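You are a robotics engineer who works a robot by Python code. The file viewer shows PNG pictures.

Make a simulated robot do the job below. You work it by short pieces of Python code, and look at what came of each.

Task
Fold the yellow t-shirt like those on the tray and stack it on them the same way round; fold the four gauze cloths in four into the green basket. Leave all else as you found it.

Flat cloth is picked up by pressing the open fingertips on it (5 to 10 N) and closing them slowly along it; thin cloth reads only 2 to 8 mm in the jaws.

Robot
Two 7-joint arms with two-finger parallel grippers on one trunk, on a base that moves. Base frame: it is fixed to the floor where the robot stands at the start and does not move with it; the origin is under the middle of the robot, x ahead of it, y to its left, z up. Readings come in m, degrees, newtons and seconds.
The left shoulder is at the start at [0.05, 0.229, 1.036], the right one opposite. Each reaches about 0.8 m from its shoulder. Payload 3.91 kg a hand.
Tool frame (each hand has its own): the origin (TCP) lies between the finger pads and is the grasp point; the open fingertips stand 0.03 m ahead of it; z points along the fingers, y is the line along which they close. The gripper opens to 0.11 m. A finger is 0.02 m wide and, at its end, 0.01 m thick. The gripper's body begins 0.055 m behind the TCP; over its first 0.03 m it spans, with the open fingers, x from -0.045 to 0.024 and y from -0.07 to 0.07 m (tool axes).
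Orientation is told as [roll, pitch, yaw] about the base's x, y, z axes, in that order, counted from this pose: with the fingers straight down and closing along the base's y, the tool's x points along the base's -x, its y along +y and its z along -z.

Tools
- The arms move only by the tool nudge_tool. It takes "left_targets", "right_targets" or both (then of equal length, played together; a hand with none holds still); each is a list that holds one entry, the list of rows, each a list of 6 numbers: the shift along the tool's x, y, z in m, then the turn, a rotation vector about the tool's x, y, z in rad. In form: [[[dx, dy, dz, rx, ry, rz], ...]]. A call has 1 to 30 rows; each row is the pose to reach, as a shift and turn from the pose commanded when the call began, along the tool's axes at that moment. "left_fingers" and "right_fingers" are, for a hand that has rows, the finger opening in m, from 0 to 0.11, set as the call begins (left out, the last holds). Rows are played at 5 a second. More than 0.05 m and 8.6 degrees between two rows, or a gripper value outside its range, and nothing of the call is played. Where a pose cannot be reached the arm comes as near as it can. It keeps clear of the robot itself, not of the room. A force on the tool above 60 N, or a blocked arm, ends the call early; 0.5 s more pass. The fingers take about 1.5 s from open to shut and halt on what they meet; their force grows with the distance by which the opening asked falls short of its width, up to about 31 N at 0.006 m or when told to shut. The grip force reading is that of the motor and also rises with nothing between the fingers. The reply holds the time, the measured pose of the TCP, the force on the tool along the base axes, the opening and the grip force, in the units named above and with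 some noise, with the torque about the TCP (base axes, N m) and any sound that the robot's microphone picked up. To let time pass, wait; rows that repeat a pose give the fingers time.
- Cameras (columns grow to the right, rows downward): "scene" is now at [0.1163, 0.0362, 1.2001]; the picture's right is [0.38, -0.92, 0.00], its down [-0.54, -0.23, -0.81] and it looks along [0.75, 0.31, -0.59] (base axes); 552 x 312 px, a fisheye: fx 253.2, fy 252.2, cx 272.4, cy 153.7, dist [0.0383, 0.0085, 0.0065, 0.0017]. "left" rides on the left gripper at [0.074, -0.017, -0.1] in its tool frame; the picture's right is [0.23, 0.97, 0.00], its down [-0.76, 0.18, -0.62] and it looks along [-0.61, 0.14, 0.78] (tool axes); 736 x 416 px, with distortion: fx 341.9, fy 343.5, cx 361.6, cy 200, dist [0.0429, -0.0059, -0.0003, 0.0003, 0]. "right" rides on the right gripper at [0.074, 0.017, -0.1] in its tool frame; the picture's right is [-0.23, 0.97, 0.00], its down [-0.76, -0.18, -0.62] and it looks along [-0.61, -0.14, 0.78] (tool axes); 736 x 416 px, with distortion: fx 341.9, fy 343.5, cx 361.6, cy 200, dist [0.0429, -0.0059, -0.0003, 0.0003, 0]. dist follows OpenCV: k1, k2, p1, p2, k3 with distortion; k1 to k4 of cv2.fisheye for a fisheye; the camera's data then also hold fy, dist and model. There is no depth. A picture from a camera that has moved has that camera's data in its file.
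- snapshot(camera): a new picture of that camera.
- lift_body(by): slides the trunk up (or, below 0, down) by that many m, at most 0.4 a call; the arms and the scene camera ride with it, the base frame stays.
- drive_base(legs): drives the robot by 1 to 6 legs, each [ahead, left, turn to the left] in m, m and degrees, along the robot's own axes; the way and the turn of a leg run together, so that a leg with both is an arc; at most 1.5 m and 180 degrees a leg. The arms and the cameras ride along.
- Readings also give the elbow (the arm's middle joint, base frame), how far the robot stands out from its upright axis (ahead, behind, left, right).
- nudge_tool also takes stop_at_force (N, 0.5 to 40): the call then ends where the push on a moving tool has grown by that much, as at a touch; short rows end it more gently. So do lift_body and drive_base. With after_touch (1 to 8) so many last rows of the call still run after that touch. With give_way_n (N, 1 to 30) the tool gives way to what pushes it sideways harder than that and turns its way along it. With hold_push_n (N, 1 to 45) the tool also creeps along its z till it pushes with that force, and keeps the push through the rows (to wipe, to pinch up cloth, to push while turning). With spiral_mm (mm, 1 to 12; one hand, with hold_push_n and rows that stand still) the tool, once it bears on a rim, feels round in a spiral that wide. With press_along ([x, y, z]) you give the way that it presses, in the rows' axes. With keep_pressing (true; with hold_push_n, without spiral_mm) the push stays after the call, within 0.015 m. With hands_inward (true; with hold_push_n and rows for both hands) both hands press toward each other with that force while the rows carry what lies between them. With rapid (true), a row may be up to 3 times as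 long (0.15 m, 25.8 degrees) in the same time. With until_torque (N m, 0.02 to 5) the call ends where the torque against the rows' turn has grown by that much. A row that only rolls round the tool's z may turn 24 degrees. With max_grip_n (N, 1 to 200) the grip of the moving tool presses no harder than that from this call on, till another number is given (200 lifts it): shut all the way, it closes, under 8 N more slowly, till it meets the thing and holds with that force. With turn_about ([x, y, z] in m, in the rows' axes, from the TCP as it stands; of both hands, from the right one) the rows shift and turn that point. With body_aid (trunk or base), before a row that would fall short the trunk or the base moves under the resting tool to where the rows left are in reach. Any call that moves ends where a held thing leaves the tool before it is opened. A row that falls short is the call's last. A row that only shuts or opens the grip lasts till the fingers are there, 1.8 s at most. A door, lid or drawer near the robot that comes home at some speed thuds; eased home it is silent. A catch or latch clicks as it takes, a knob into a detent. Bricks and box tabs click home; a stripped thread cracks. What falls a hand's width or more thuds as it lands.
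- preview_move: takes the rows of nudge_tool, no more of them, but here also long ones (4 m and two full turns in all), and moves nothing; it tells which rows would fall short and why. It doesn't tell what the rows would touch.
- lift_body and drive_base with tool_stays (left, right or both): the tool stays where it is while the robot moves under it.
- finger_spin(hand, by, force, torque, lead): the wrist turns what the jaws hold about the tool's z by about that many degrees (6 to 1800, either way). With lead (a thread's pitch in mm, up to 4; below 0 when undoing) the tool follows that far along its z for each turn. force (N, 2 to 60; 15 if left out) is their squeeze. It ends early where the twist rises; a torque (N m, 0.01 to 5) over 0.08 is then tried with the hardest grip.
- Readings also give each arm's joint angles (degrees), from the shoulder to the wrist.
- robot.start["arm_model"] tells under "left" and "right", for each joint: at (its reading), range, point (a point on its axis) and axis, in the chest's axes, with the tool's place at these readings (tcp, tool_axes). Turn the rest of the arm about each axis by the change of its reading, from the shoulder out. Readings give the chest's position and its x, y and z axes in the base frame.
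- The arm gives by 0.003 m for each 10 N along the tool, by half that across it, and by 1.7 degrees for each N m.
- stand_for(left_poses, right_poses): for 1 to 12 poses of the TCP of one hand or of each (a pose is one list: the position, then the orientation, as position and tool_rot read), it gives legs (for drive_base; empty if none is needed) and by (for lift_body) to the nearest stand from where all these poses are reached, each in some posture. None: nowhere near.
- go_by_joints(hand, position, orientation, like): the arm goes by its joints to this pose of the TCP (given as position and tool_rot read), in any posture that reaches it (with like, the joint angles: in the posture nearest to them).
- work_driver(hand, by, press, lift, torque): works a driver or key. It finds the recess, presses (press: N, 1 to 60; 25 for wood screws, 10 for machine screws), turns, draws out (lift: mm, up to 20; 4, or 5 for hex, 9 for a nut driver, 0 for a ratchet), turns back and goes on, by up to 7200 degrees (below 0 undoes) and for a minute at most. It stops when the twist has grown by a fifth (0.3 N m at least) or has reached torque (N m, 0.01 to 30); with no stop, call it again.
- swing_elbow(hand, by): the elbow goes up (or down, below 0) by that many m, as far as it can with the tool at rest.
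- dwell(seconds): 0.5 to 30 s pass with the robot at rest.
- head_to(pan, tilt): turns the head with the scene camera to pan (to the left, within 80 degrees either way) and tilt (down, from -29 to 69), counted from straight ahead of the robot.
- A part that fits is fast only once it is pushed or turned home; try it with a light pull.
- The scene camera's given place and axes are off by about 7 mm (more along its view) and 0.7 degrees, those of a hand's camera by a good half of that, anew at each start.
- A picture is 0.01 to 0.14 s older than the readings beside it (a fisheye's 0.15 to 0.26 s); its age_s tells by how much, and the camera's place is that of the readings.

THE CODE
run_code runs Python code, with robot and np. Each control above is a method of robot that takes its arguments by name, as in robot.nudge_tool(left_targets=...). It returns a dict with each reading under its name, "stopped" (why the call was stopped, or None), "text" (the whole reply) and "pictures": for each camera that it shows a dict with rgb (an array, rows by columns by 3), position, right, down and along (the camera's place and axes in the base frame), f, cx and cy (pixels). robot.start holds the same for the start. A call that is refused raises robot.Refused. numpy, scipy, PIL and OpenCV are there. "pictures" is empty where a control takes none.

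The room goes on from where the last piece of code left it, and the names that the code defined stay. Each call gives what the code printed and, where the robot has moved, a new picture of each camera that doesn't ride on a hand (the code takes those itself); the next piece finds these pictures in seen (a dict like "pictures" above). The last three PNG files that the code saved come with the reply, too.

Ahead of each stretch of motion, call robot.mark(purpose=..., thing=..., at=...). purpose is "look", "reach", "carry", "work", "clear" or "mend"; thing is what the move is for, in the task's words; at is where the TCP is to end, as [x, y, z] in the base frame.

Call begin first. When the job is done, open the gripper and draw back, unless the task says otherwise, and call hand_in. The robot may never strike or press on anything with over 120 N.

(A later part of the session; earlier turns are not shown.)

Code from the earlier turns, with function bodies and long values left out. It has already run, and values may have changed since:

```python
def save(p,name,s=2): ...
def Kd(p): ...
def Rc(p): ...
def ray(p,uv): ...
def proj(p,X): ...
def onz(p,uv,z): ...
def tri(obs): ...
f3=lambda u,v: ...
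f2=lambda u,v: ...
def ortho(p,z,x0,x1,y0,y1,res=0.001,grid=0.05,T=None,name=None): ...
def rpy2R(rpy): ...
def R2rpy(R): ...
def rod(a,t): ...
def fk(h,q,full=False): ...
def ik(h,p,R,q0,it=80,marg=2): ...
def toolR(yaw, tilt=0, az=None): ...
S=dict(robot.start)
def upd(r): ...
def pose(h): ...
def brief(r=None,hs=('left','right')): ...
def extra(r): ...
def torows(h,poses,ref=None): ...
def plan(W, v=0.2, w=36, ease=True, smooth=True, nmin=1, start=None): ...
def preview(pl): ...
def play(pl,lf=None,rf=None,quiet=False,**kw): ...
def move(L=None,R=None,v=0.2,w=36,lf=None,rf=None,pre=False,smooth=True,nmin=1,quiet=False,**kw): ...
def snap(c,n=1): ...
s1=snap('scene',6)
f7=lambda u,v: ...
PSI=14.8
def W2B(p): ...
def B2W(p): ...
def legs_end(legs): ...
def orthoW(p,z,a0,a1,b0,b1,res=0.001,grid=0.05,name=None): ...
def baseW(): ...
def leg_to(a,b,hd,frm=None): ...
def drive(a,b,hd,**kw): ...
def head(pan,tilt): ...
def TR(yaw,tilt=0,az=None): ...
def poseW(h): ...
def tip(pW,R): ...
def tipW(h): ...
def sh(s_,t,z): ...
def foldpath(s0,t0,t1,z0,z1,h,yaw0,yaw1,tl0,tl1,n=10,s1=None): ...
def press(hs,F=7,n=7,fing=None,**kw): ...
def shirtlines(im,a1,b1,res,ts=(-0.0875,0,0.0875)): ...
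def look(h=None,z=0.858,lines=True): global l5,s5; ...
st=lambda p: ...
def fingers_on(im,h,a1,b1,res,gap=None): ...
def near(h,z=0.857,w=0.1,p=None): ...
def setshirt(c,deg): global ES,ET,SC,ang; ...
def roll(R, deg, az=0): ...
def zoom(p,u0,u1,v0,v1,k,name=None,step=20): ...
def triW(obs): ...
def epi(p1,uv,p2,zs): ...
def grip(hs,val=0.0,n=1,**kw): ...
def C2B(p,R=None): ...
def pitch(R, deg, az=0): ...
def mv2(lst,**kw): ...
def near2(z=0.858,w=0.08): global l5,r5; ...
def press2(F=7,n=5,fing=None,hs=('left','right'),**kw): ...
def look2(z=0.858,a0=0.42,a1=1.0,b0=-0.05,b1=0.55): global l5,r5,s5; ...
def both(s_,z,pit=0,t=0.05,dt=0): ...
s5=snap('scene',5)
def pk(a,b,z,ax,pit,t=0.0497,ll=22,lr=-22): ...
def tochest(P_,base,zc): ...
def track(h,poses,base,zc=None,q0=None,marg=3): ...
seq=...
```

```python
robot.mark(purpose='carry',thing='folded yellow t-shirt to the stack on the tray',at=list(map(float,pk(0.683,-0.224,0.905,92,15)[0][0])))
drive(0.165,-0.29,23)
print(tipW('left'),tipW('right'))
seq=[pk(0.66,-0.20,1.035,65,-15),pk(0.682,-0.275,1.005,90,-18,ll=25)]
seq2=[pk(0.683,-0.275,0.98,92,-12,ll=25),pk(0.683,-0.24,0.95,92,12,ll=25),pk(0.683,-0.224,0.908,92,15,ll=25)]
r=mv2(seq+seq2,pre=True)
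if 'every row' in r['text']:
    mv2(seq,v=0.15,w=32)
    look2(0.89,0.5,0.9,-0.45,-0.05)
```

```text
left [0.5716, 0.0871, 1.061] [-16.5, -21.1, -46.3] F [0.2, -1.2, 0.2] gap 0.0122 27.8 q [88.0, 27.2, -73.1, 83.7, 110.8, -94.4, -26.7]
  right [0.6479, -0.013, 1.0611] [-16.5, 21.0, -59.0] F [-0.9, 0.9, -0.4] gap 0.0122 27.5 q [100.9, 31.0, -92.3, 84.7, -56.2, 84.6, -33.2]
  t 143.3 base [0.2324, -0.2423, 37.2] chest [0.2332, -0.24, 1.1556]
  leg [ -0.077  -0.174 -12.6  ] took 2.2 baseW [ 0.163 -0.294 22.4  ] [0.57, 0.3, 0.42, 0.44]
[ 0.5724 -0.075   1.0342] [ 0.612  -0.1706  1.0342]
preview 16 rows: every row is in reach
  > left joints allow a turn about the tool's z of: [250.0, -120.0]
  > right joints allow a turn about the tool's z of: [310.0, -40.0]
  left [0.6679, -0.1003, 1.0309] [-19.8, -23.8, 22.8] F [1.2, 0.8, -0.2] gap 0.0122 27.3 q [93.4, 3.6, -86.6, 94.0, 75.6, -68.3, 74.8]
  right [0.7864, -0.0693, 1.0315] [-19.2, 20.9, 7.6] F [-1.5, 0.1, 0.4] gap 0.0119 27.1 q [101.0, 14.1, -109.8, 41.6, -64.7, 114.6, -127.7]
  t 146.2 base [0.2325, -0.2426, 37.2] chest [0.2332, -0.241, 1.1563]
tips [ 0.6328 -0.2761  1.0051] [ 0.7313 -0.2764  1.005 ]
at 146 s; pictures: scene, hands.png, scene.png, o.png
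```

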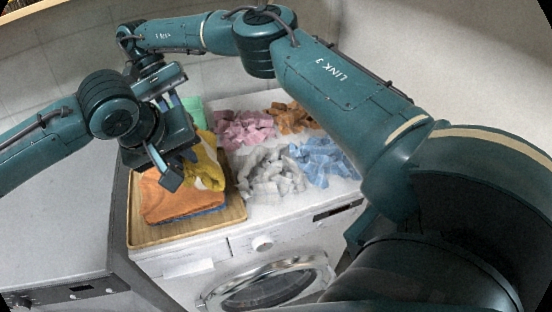

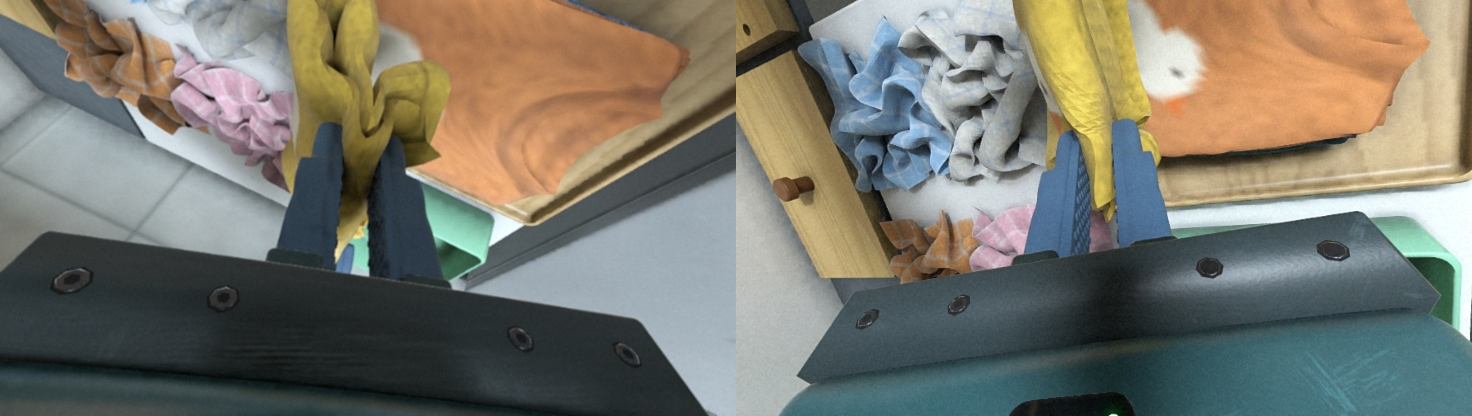

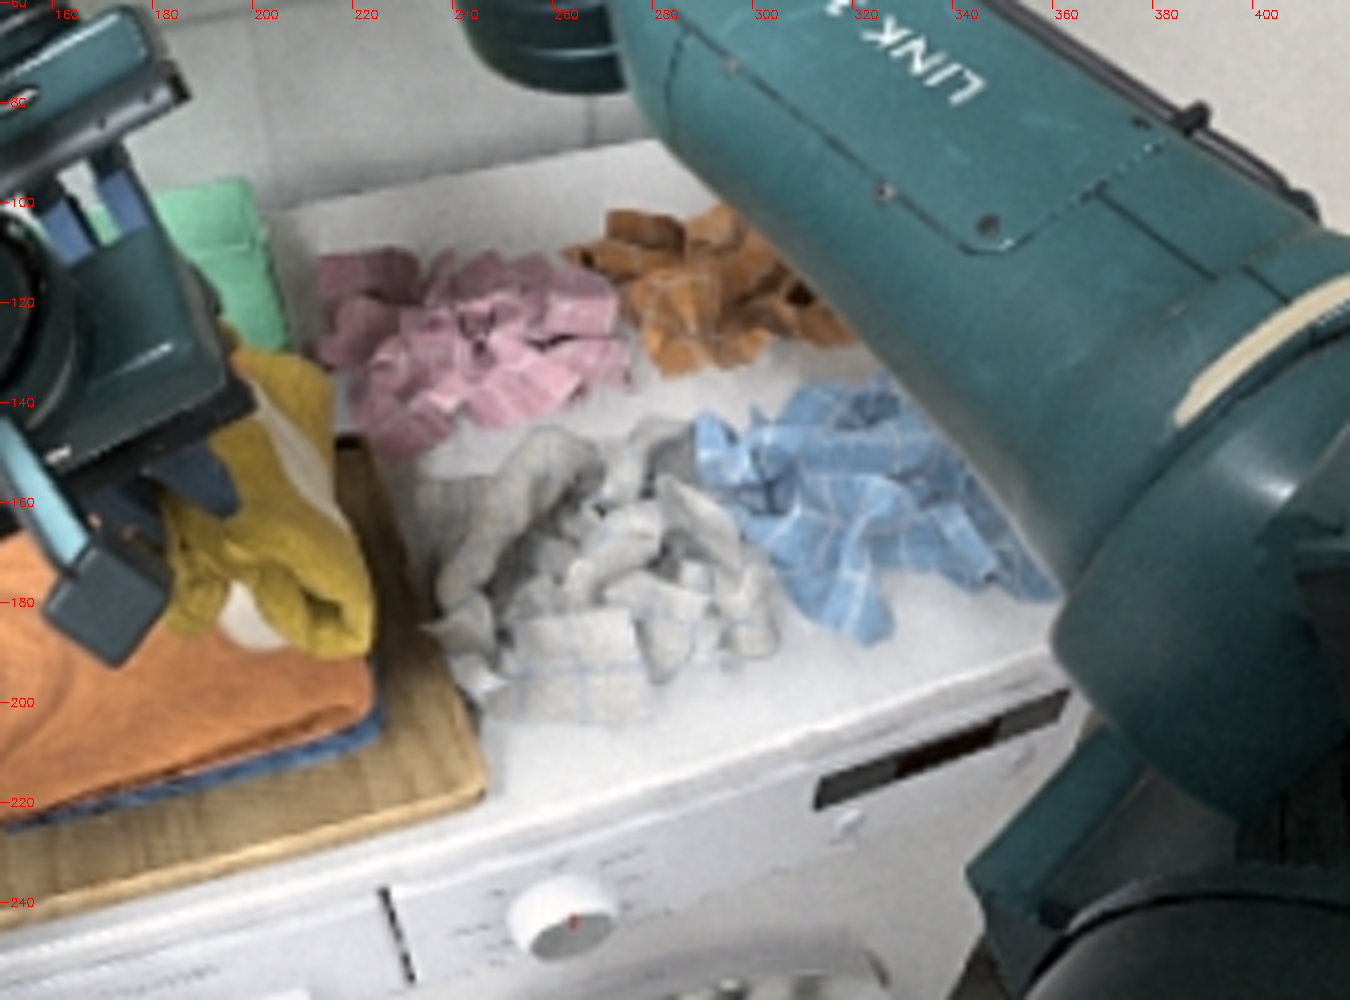

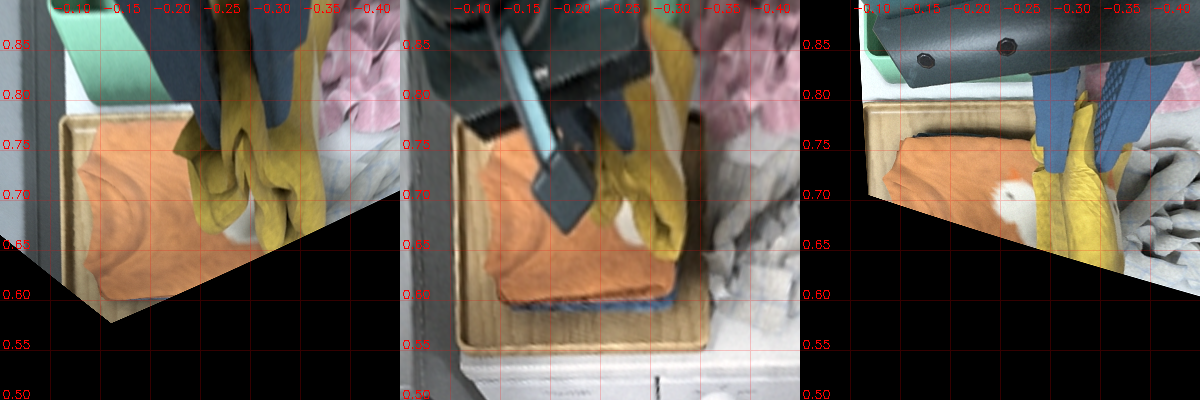

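```python
lS,rS,sS=snap('left',3),snap('right',3),snap('scene',4)
zoom(lS,420,720,0,230,4,'hand.png');zoom(rS,400,720,0,200,4,'hand2.png')
for a_,b_ in [((557,193),(636,131)),((577,158),(692,42)),((663,115),(692,42)),((690,57),(692,42))]: print(triW([(lS,a_),(rS,b_)]))
print(B2W(lS['position']),B2W(rS['position']))
```

```text
(array([ 0.7585, -0.1301,  0.8669]), [0.0207, 0.0207])
(array([ 0.7217, -0.1183,  0.8497]), [0.0009, 0.0009])
(array([ 0.7154, -0.073 ,  0.7665]), [0.0206, 0.0206])
(array([ 0.7207, -0.0345,  0.6451]), [0.0192, 0.0192])
[ 0.5105 -0.2644  1.0925] [ 0.7114 -0.2146  1.1419]
at 151 s; pictures: hand.png, hand2.png
```

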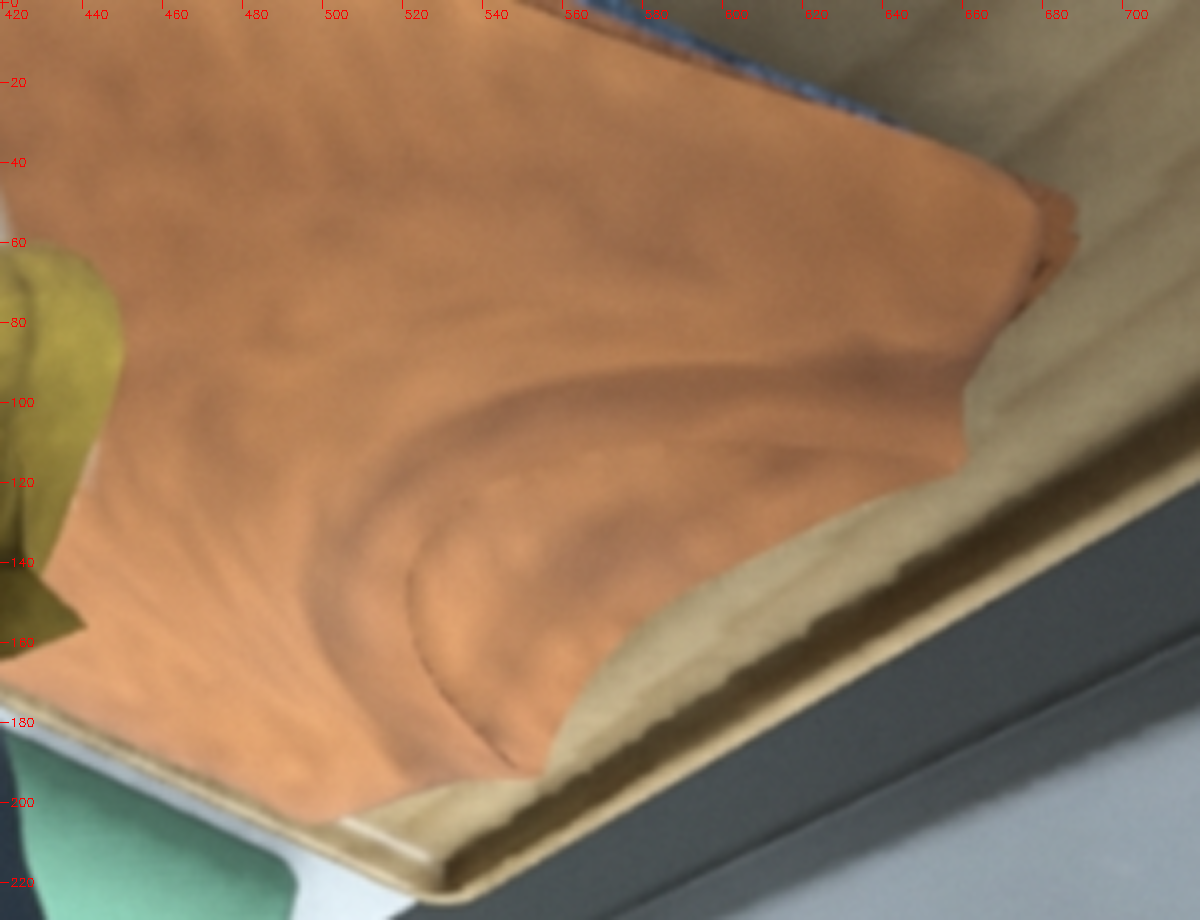

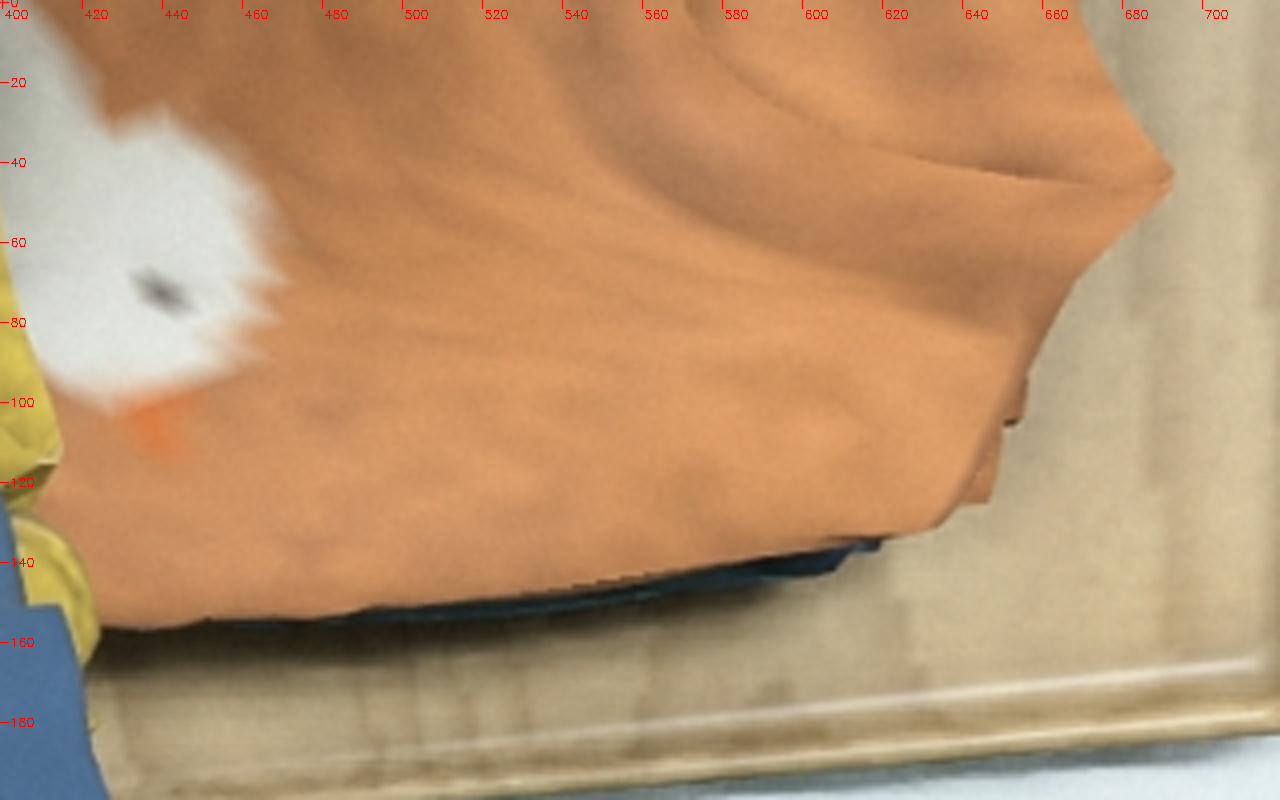

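```python
for a_,b_ in [((555,193),(692,43)),((498,205),(634,131))]: print(triW([(lS,a_),(rS,b_)]))
print(B2W(onz(lS,[(660,116),(678,55),(522,150)],0.90)),B2W(onz(rS,[(440,72),(430,156)],0.90)))
```

```text
(array([ 0.7203, -0.1333,  0.8972]), [0.0014, 0.0014])
(array([ 0.7598, -0.1572,  0.9021]), [0.001, 0.001])
[[ 0.6287 -0.1396  0.9   ]
 [ 0.5993 -0.1619  0.9   ]
 [ 0.6924 -0.1788  0.9   ]] [[ 0.7042 -0.258   0.9   ]
 [ 0.7581 -0.2731  0.9   ]]
at 151 s; pictures: none, as the robot has not moved
```

```python
seq2=[pk(0.680,-0.272,0.988,91,-12,ll=25),pk(0.680,-0.243,0.964,91,10,ll=25),pk(0.680,-0.226,0.919,91,14,ll=24)]
mv2(seq2,v=0.06,w=25)
look2(0.905,0.5,0.9,-0.45,-0.05)
```

```text
> left joints allow a turn about the tool's z of: [250.0, -140.0]
  > right joints allow a turn about the tool's z of: [320.0, -40.0]
  left [0.6568, -0.0683, 0.9472] [15.0, -23.4, 9.9] F [1.2, -0.1, 3.7] gap 0.0119 26.2 q [96.1, -8.6, -103.3, 86.4, 69.7, -82.5, 74.3]
  right [0.7747, -0.0346, 0.9477] [14.9, 21.3, 21.2] F [-1.4, -0.2, 2.2] gap 0.0119 26.4 q [90.0, 27.2, -98.5, 55.8, -59.7, 87.7, -134.8]
  t 154.0 base [0.2325, -0.2427, 37.2] chest [0.2329, -0.2413, 1.1564]
tips [ 0.6297 -0.2271  0.9206] [ 0.7288 -0.2249  0.9207]
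at 154 s; pictures: scene, hands.png, scene.png, o.png
```

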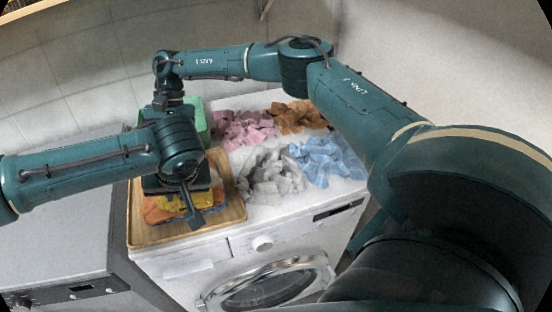

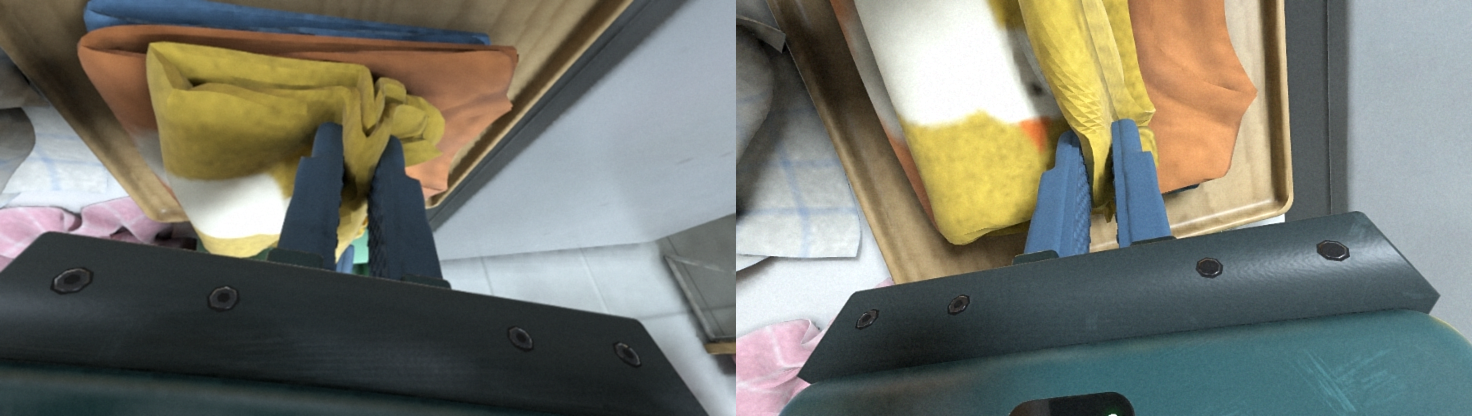

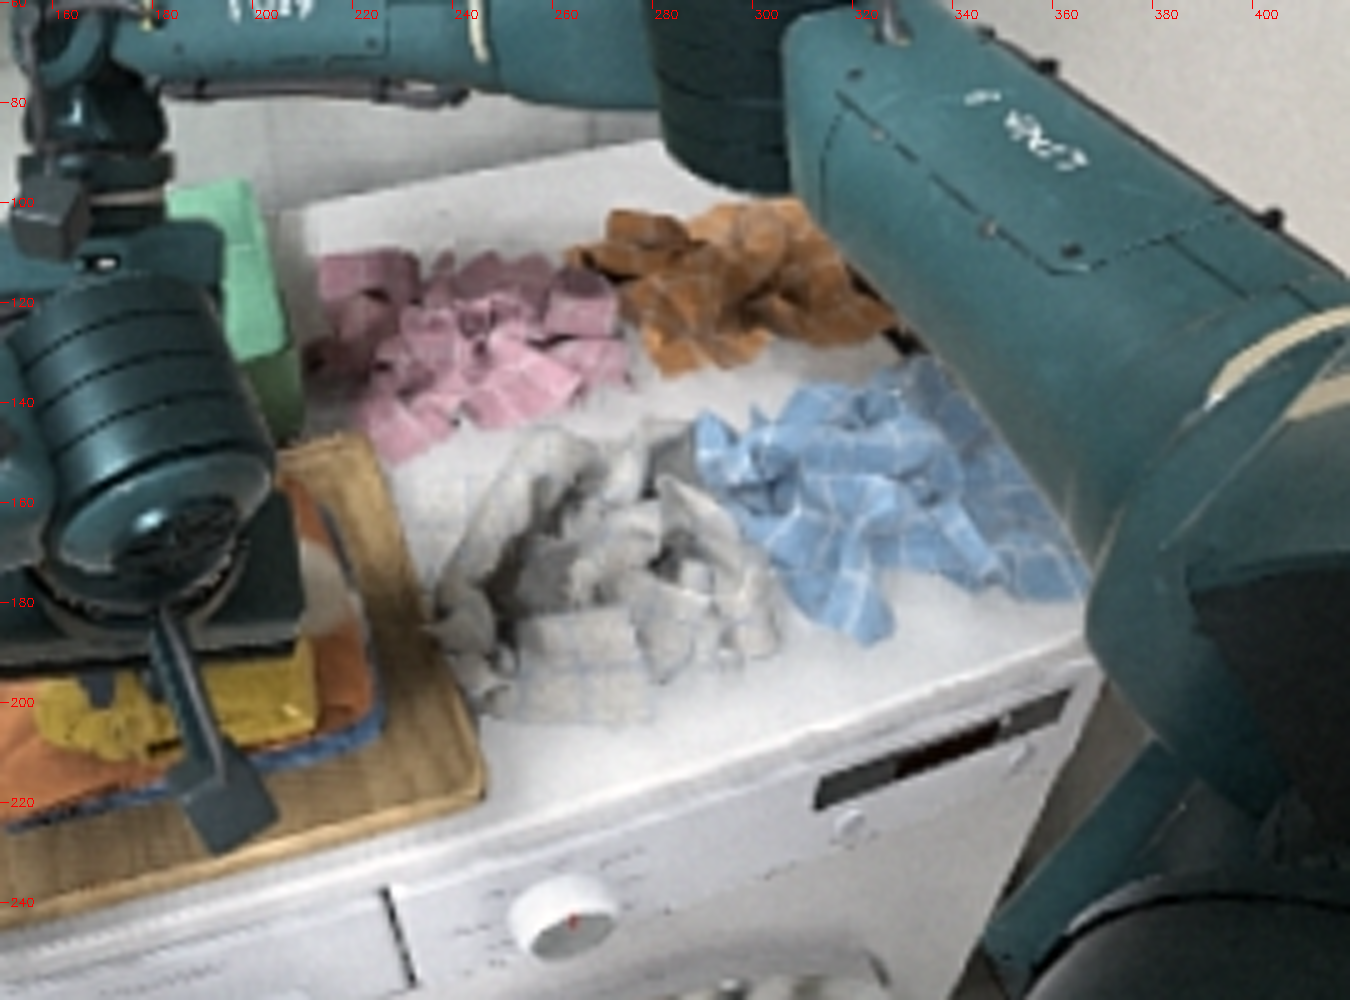

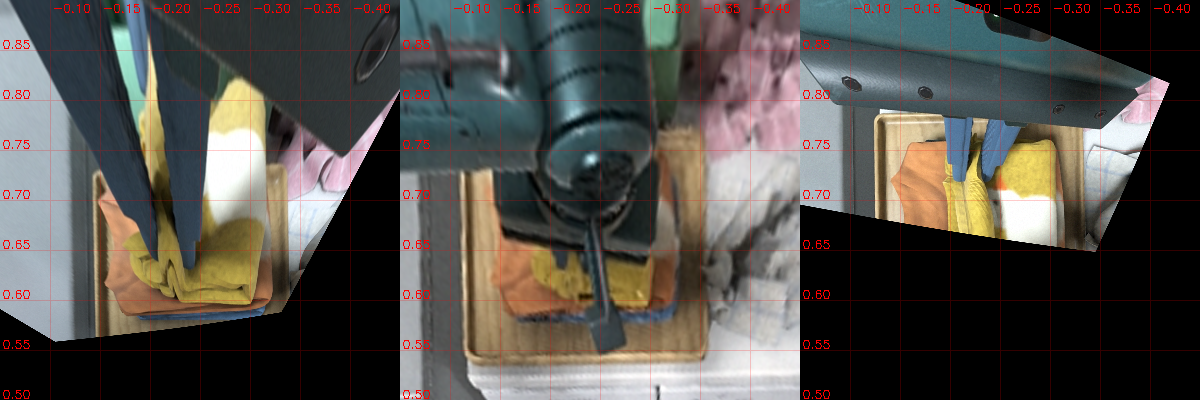

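```python
robot.mark(purpose='clear',thing='folded yellow t-shirt',at=list(map(float,pk(0.66,-0.20,1.02,91,0,t=0.07)[0][0])))
seq=[pk(0.680,-0.220,0.920,91,10,ll=24),pk(0.680,-0.214,0.920,91,6,ll=24),pk(0.680,-0.208,0.920,91,3,ll=24),pk(0.680,-0.204,0.920,91,2,ll=24),pk(0.680,-0.202,0.921,91,2,ll=24)]
pl={'left':[a for a,b in seq],'right':[b for a,b in seq]}
up=[pk(0.678,-0.20,0.96,91,0,t=0.055,ll=25),pk(0.665,-0.20,1.02,91,0,t=0.08,ll=28,lr=-15)]
p2=plan({'left':[a for a,b in up],'right':[b for a,b in up]},v=0.12,start={'left':seq[-1][0],'right':seq[-1][1]})
for h in pl: pl[h]+=p2[h]
r=preview(pl)
if 'every row' in r['text']:
    play(pl,lf=0.07,rf=0.07)
    look2(0.915,0.5,0.9,-0.45,-0.05)
```

```text
preview 11 rows: every row is in reach
  > left joints allow a turn about the tool's z of: [250.0, -110.0]
  > right joints allow a turn about the tool's z of: [310.0, -40.0]
  left [0.6038, -0.0495, 1.0453] [0.4, -27.7, 15.6] F [-0.3, -0.2, 0.0] gap 0.0699 0.0 q [103.5, 9.2, -91.5, 107.8, 75.7, -81.1, 79.4]
  right [0.7794, 0.0003, 1.048] [0.0, 15.2, 15.9] F [-0.1, -0.1, -0.1] gap 0.0702 0.0 q [101.4, 12.4, -101.5, 40.3, -64.3, 102.7, -129.9]
  t 156.6 base [0.2325, -0.2426, 37.2] chest [0.2336, -0.241, 1.1552]
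tips [ 0.5851 -0.2017  1.0187] [ 0.7458 -0.199   1.019 ]
at 157 s; pictures: scene, hands.png, scene.png, o.png
```

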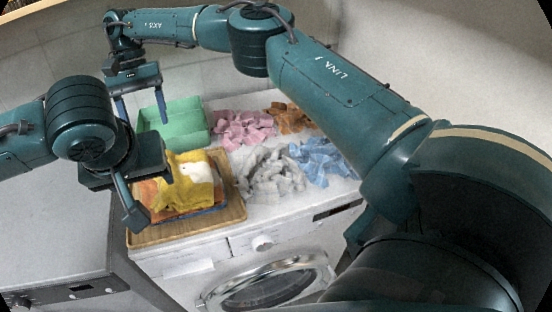

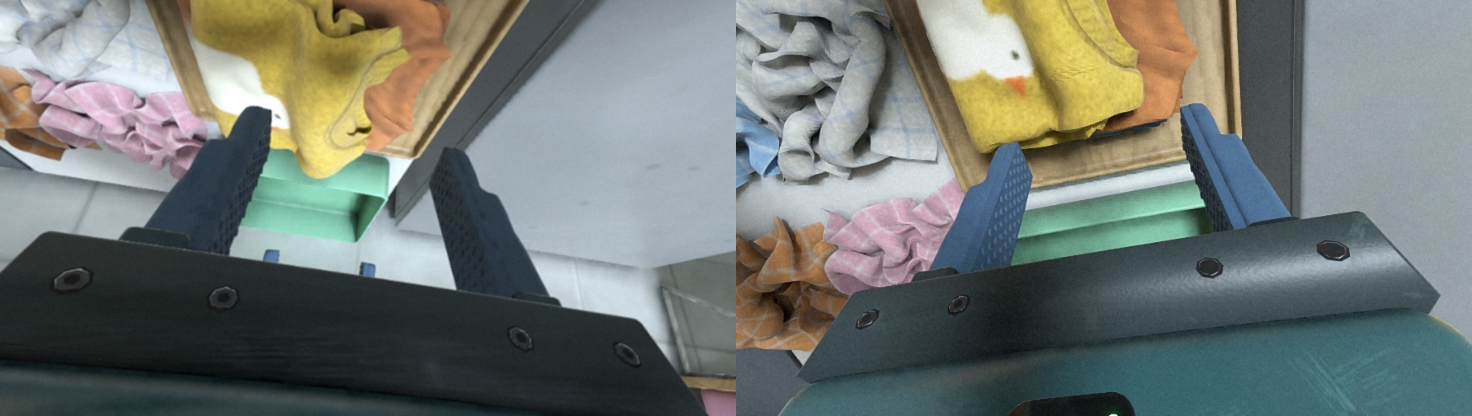

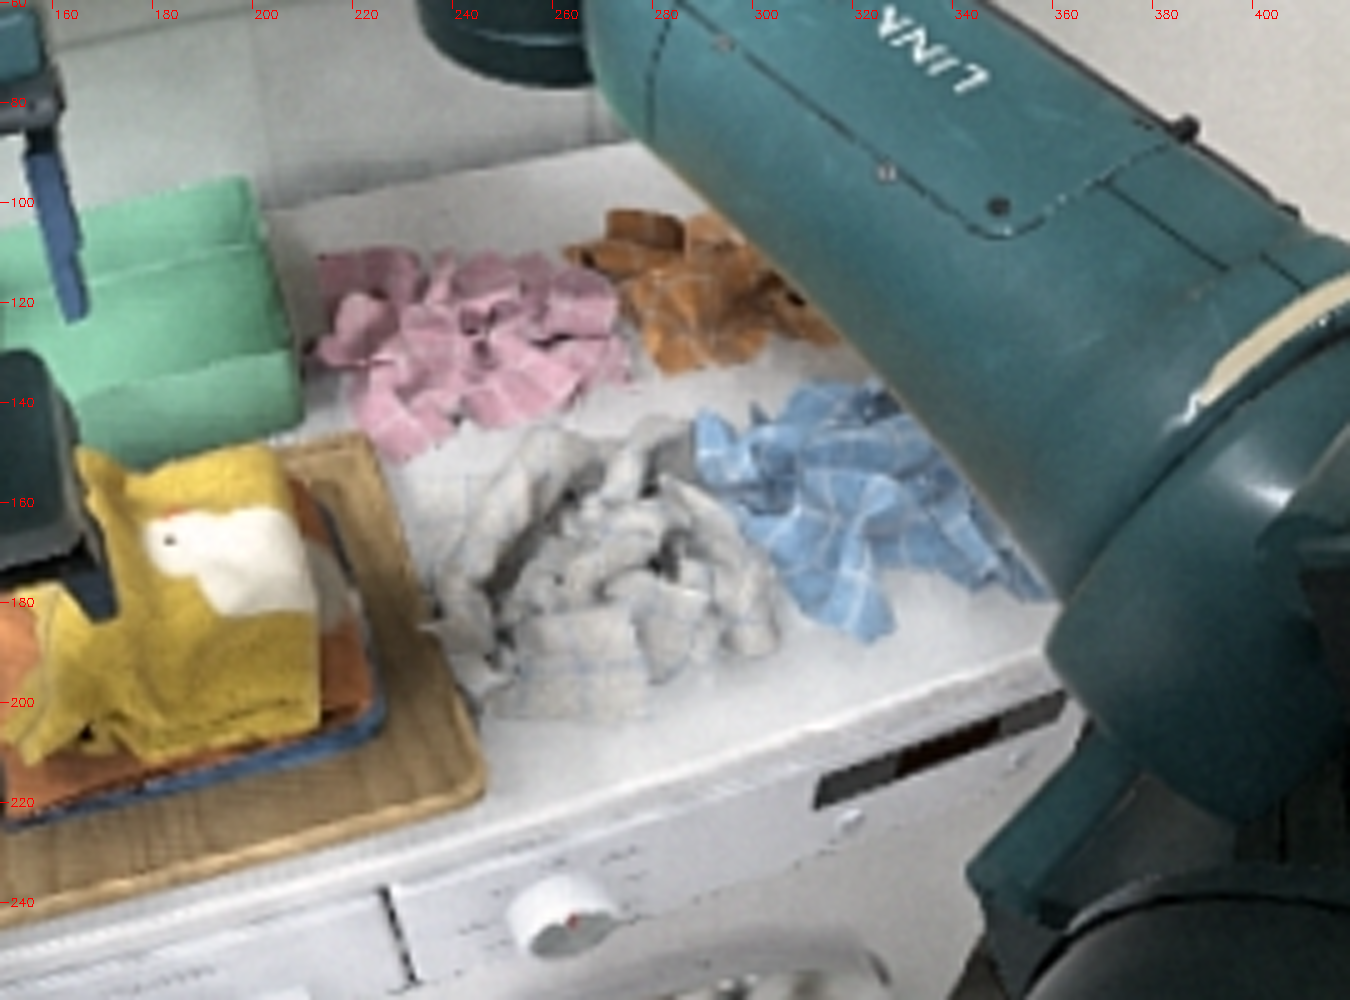

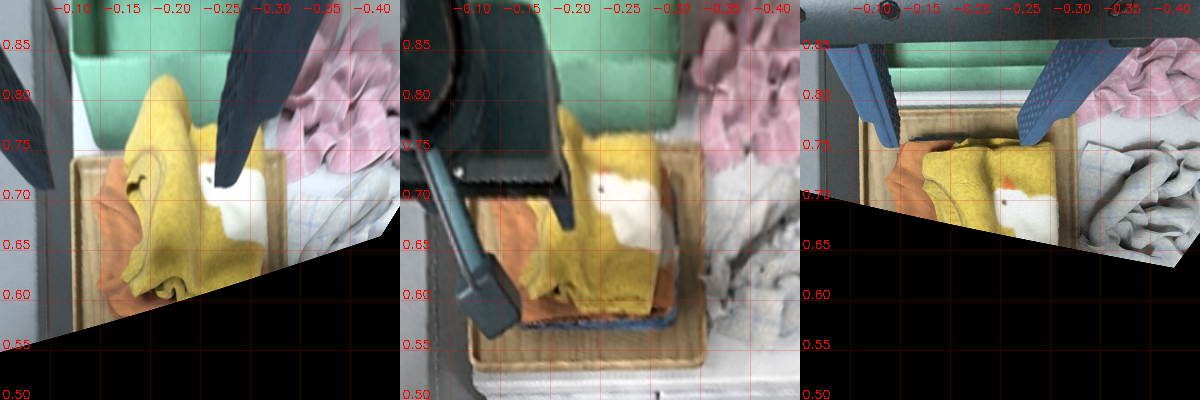

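```python
lS,rS,sS=snap('left',3),snap('right',3),snap('scene',4)
def gam(p,g=0.75):
    q=dict(p);q['rgb']=(255*(p['rgb']/255.)**g).astype(np.uint8);return q
zoom(lS,180,470,0,200,5,'hand.png');zoom(rS,170,480,0,180,5,'hand2.png');zoom(gam(sS),120,240,130,240,9,'scene.png',10)
```

```text
at 157 s; pictures: hand.png, hand2.png, scene.png
```

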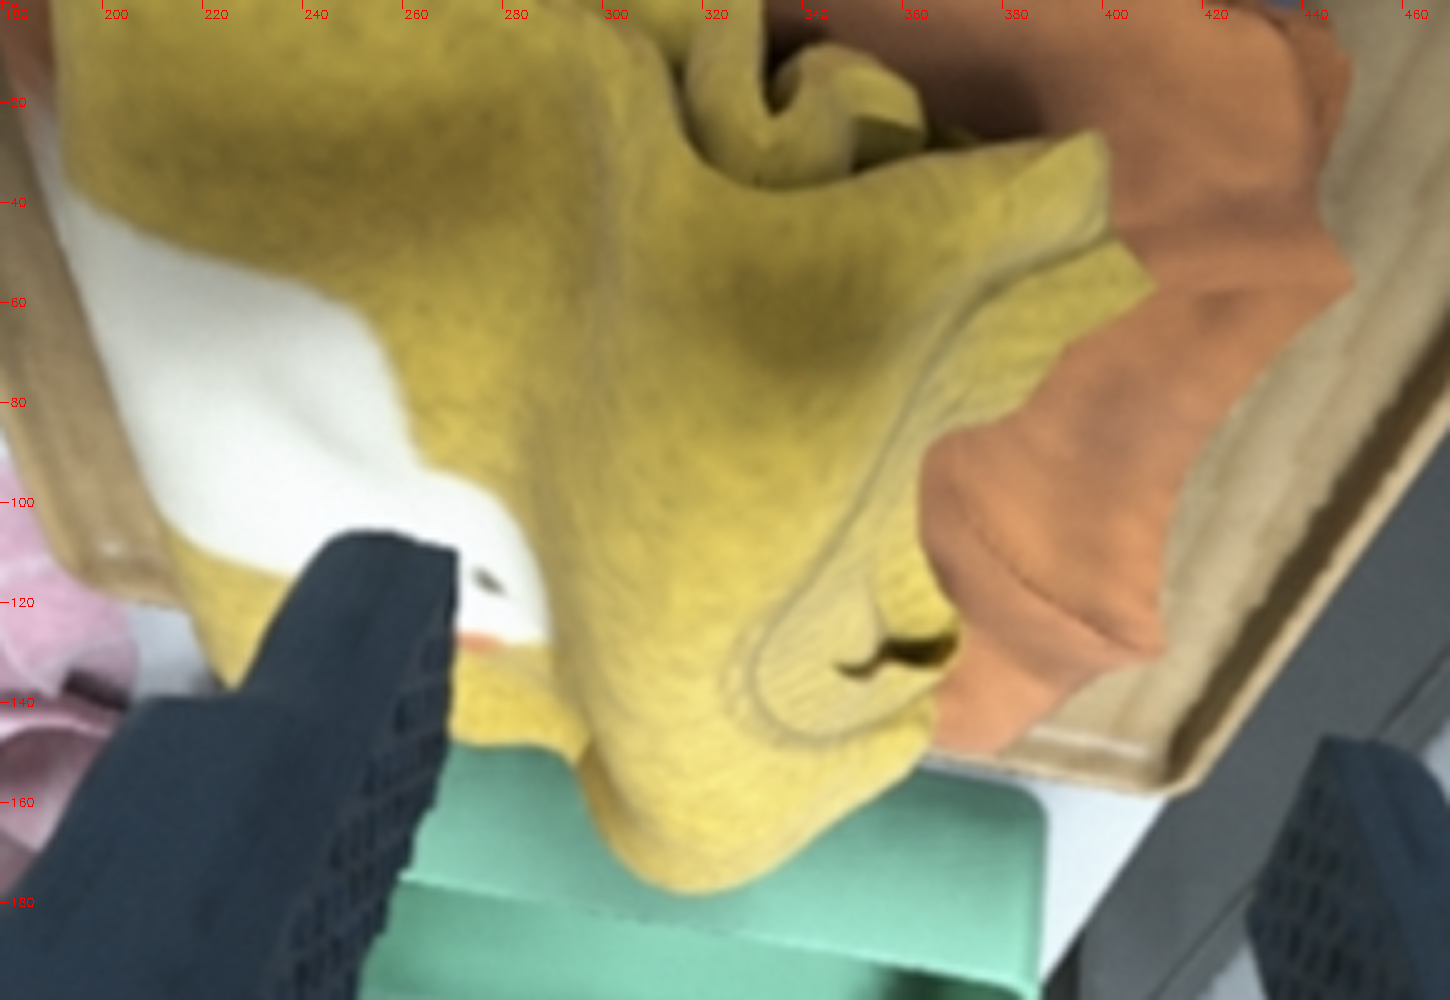

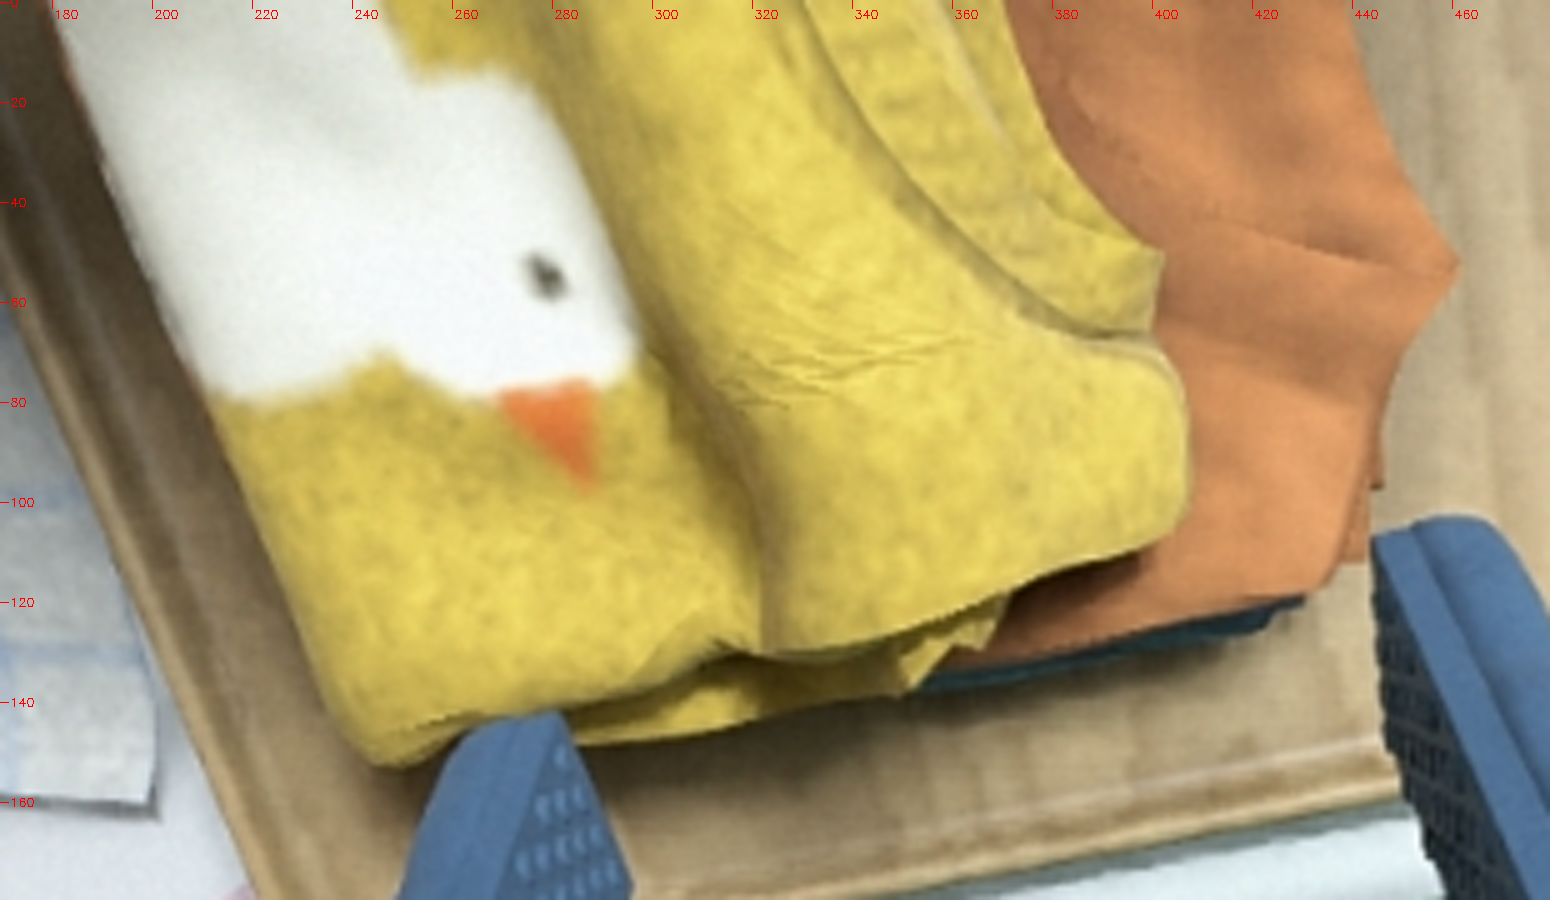

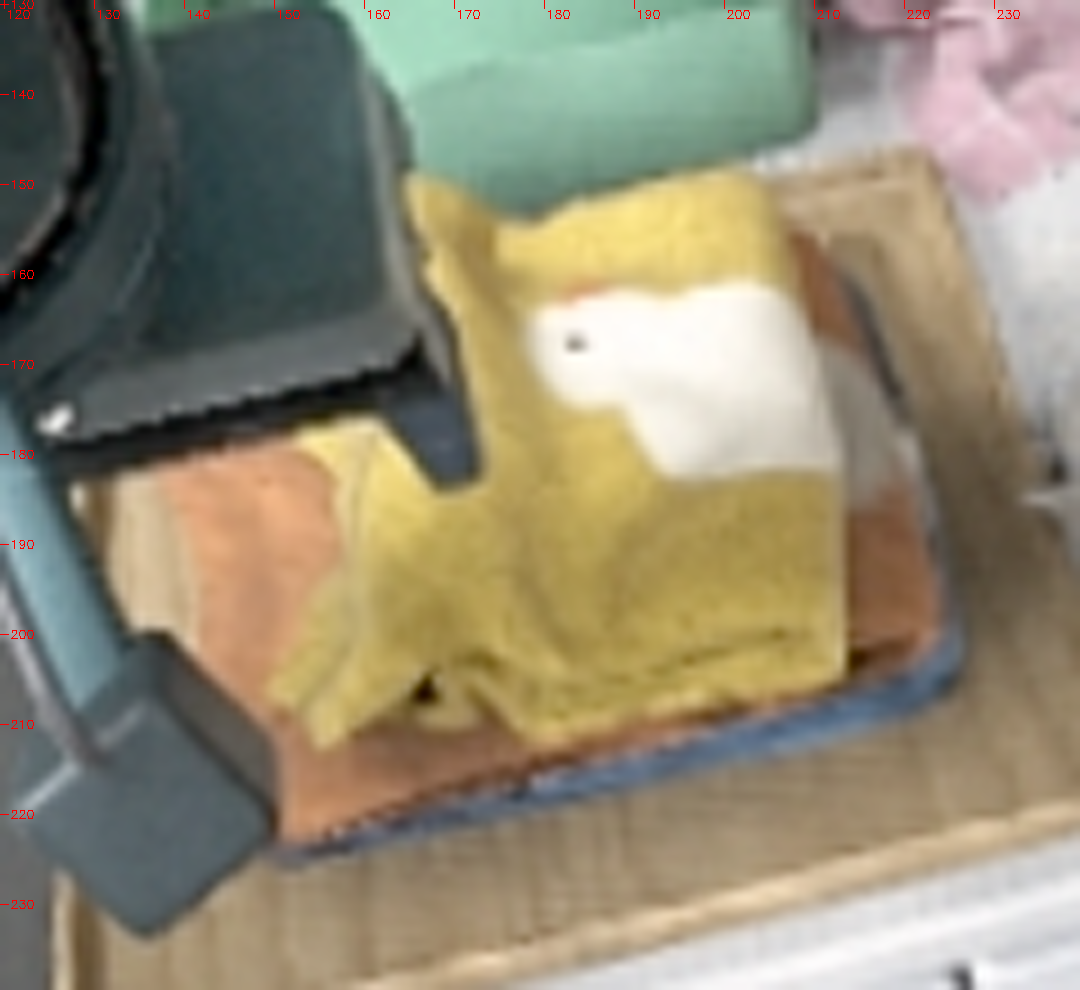

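```python
Lt=[tip([0.62,-0.12,1.0],TR(-40,38)),tip([0.68,-0.095,0.928],TR(-89,52))]
Rt=[tip([0.72,-0.24,1.01],TR(-40,-10)),tip([0.68,-0.28,0.975],TR(-89,-10))]
r=move(L=Lt,R=Rt,pre=True)
if 'every row' in r['text']:
    robot.mark(purpose='mend',thing='folded yellow t-shirt, bunched hem',at=list(map(float,Lt[-1][0])))
    move(L=Lt,R=Rt,v=0.15,lf=0.09,rf=0.07)
    lS,rS,sS=snap('left',3),snap('right',3),snap('scene',4)
    save(gam(lS),'hand.png',2);save(rS,'hand2.png',2);zoom(gam(sS),120,240,130,240,9,'scene.png',10)
```

```text
preview 14 rows: every row is in reach
  > left joints allow a turn about the tool's z of: [80.0, -270.0]
  > right joints allow a turn about the tool's z of: [200.0, -150.0]
  left [0.6746, 0.1049, 0.9464] [0.2, -52.2, -74.4] F [-0.9, -0.2, 0.0] gap 0.0899 0.0 q [74.6, 13.2, -73.7, 45.2, 122.5, -82.0, -86.2]
  right [0.7311, -0.1017, 1.0036] [0.3, 10.2, -73.9] F [0.1, 0.5, 0.2] gap 0.0702 0.0 q [114.3, 45.4, -115.9, 101.0, -71.7, 69.4, -19.3]
  t 159.9 base [0.2325, -0.2426, 37.2] chest [0.2336, -0.2409, 1.1553]
at 160 s; pictures: scene, hand.png, hand2.png, scene.png
```

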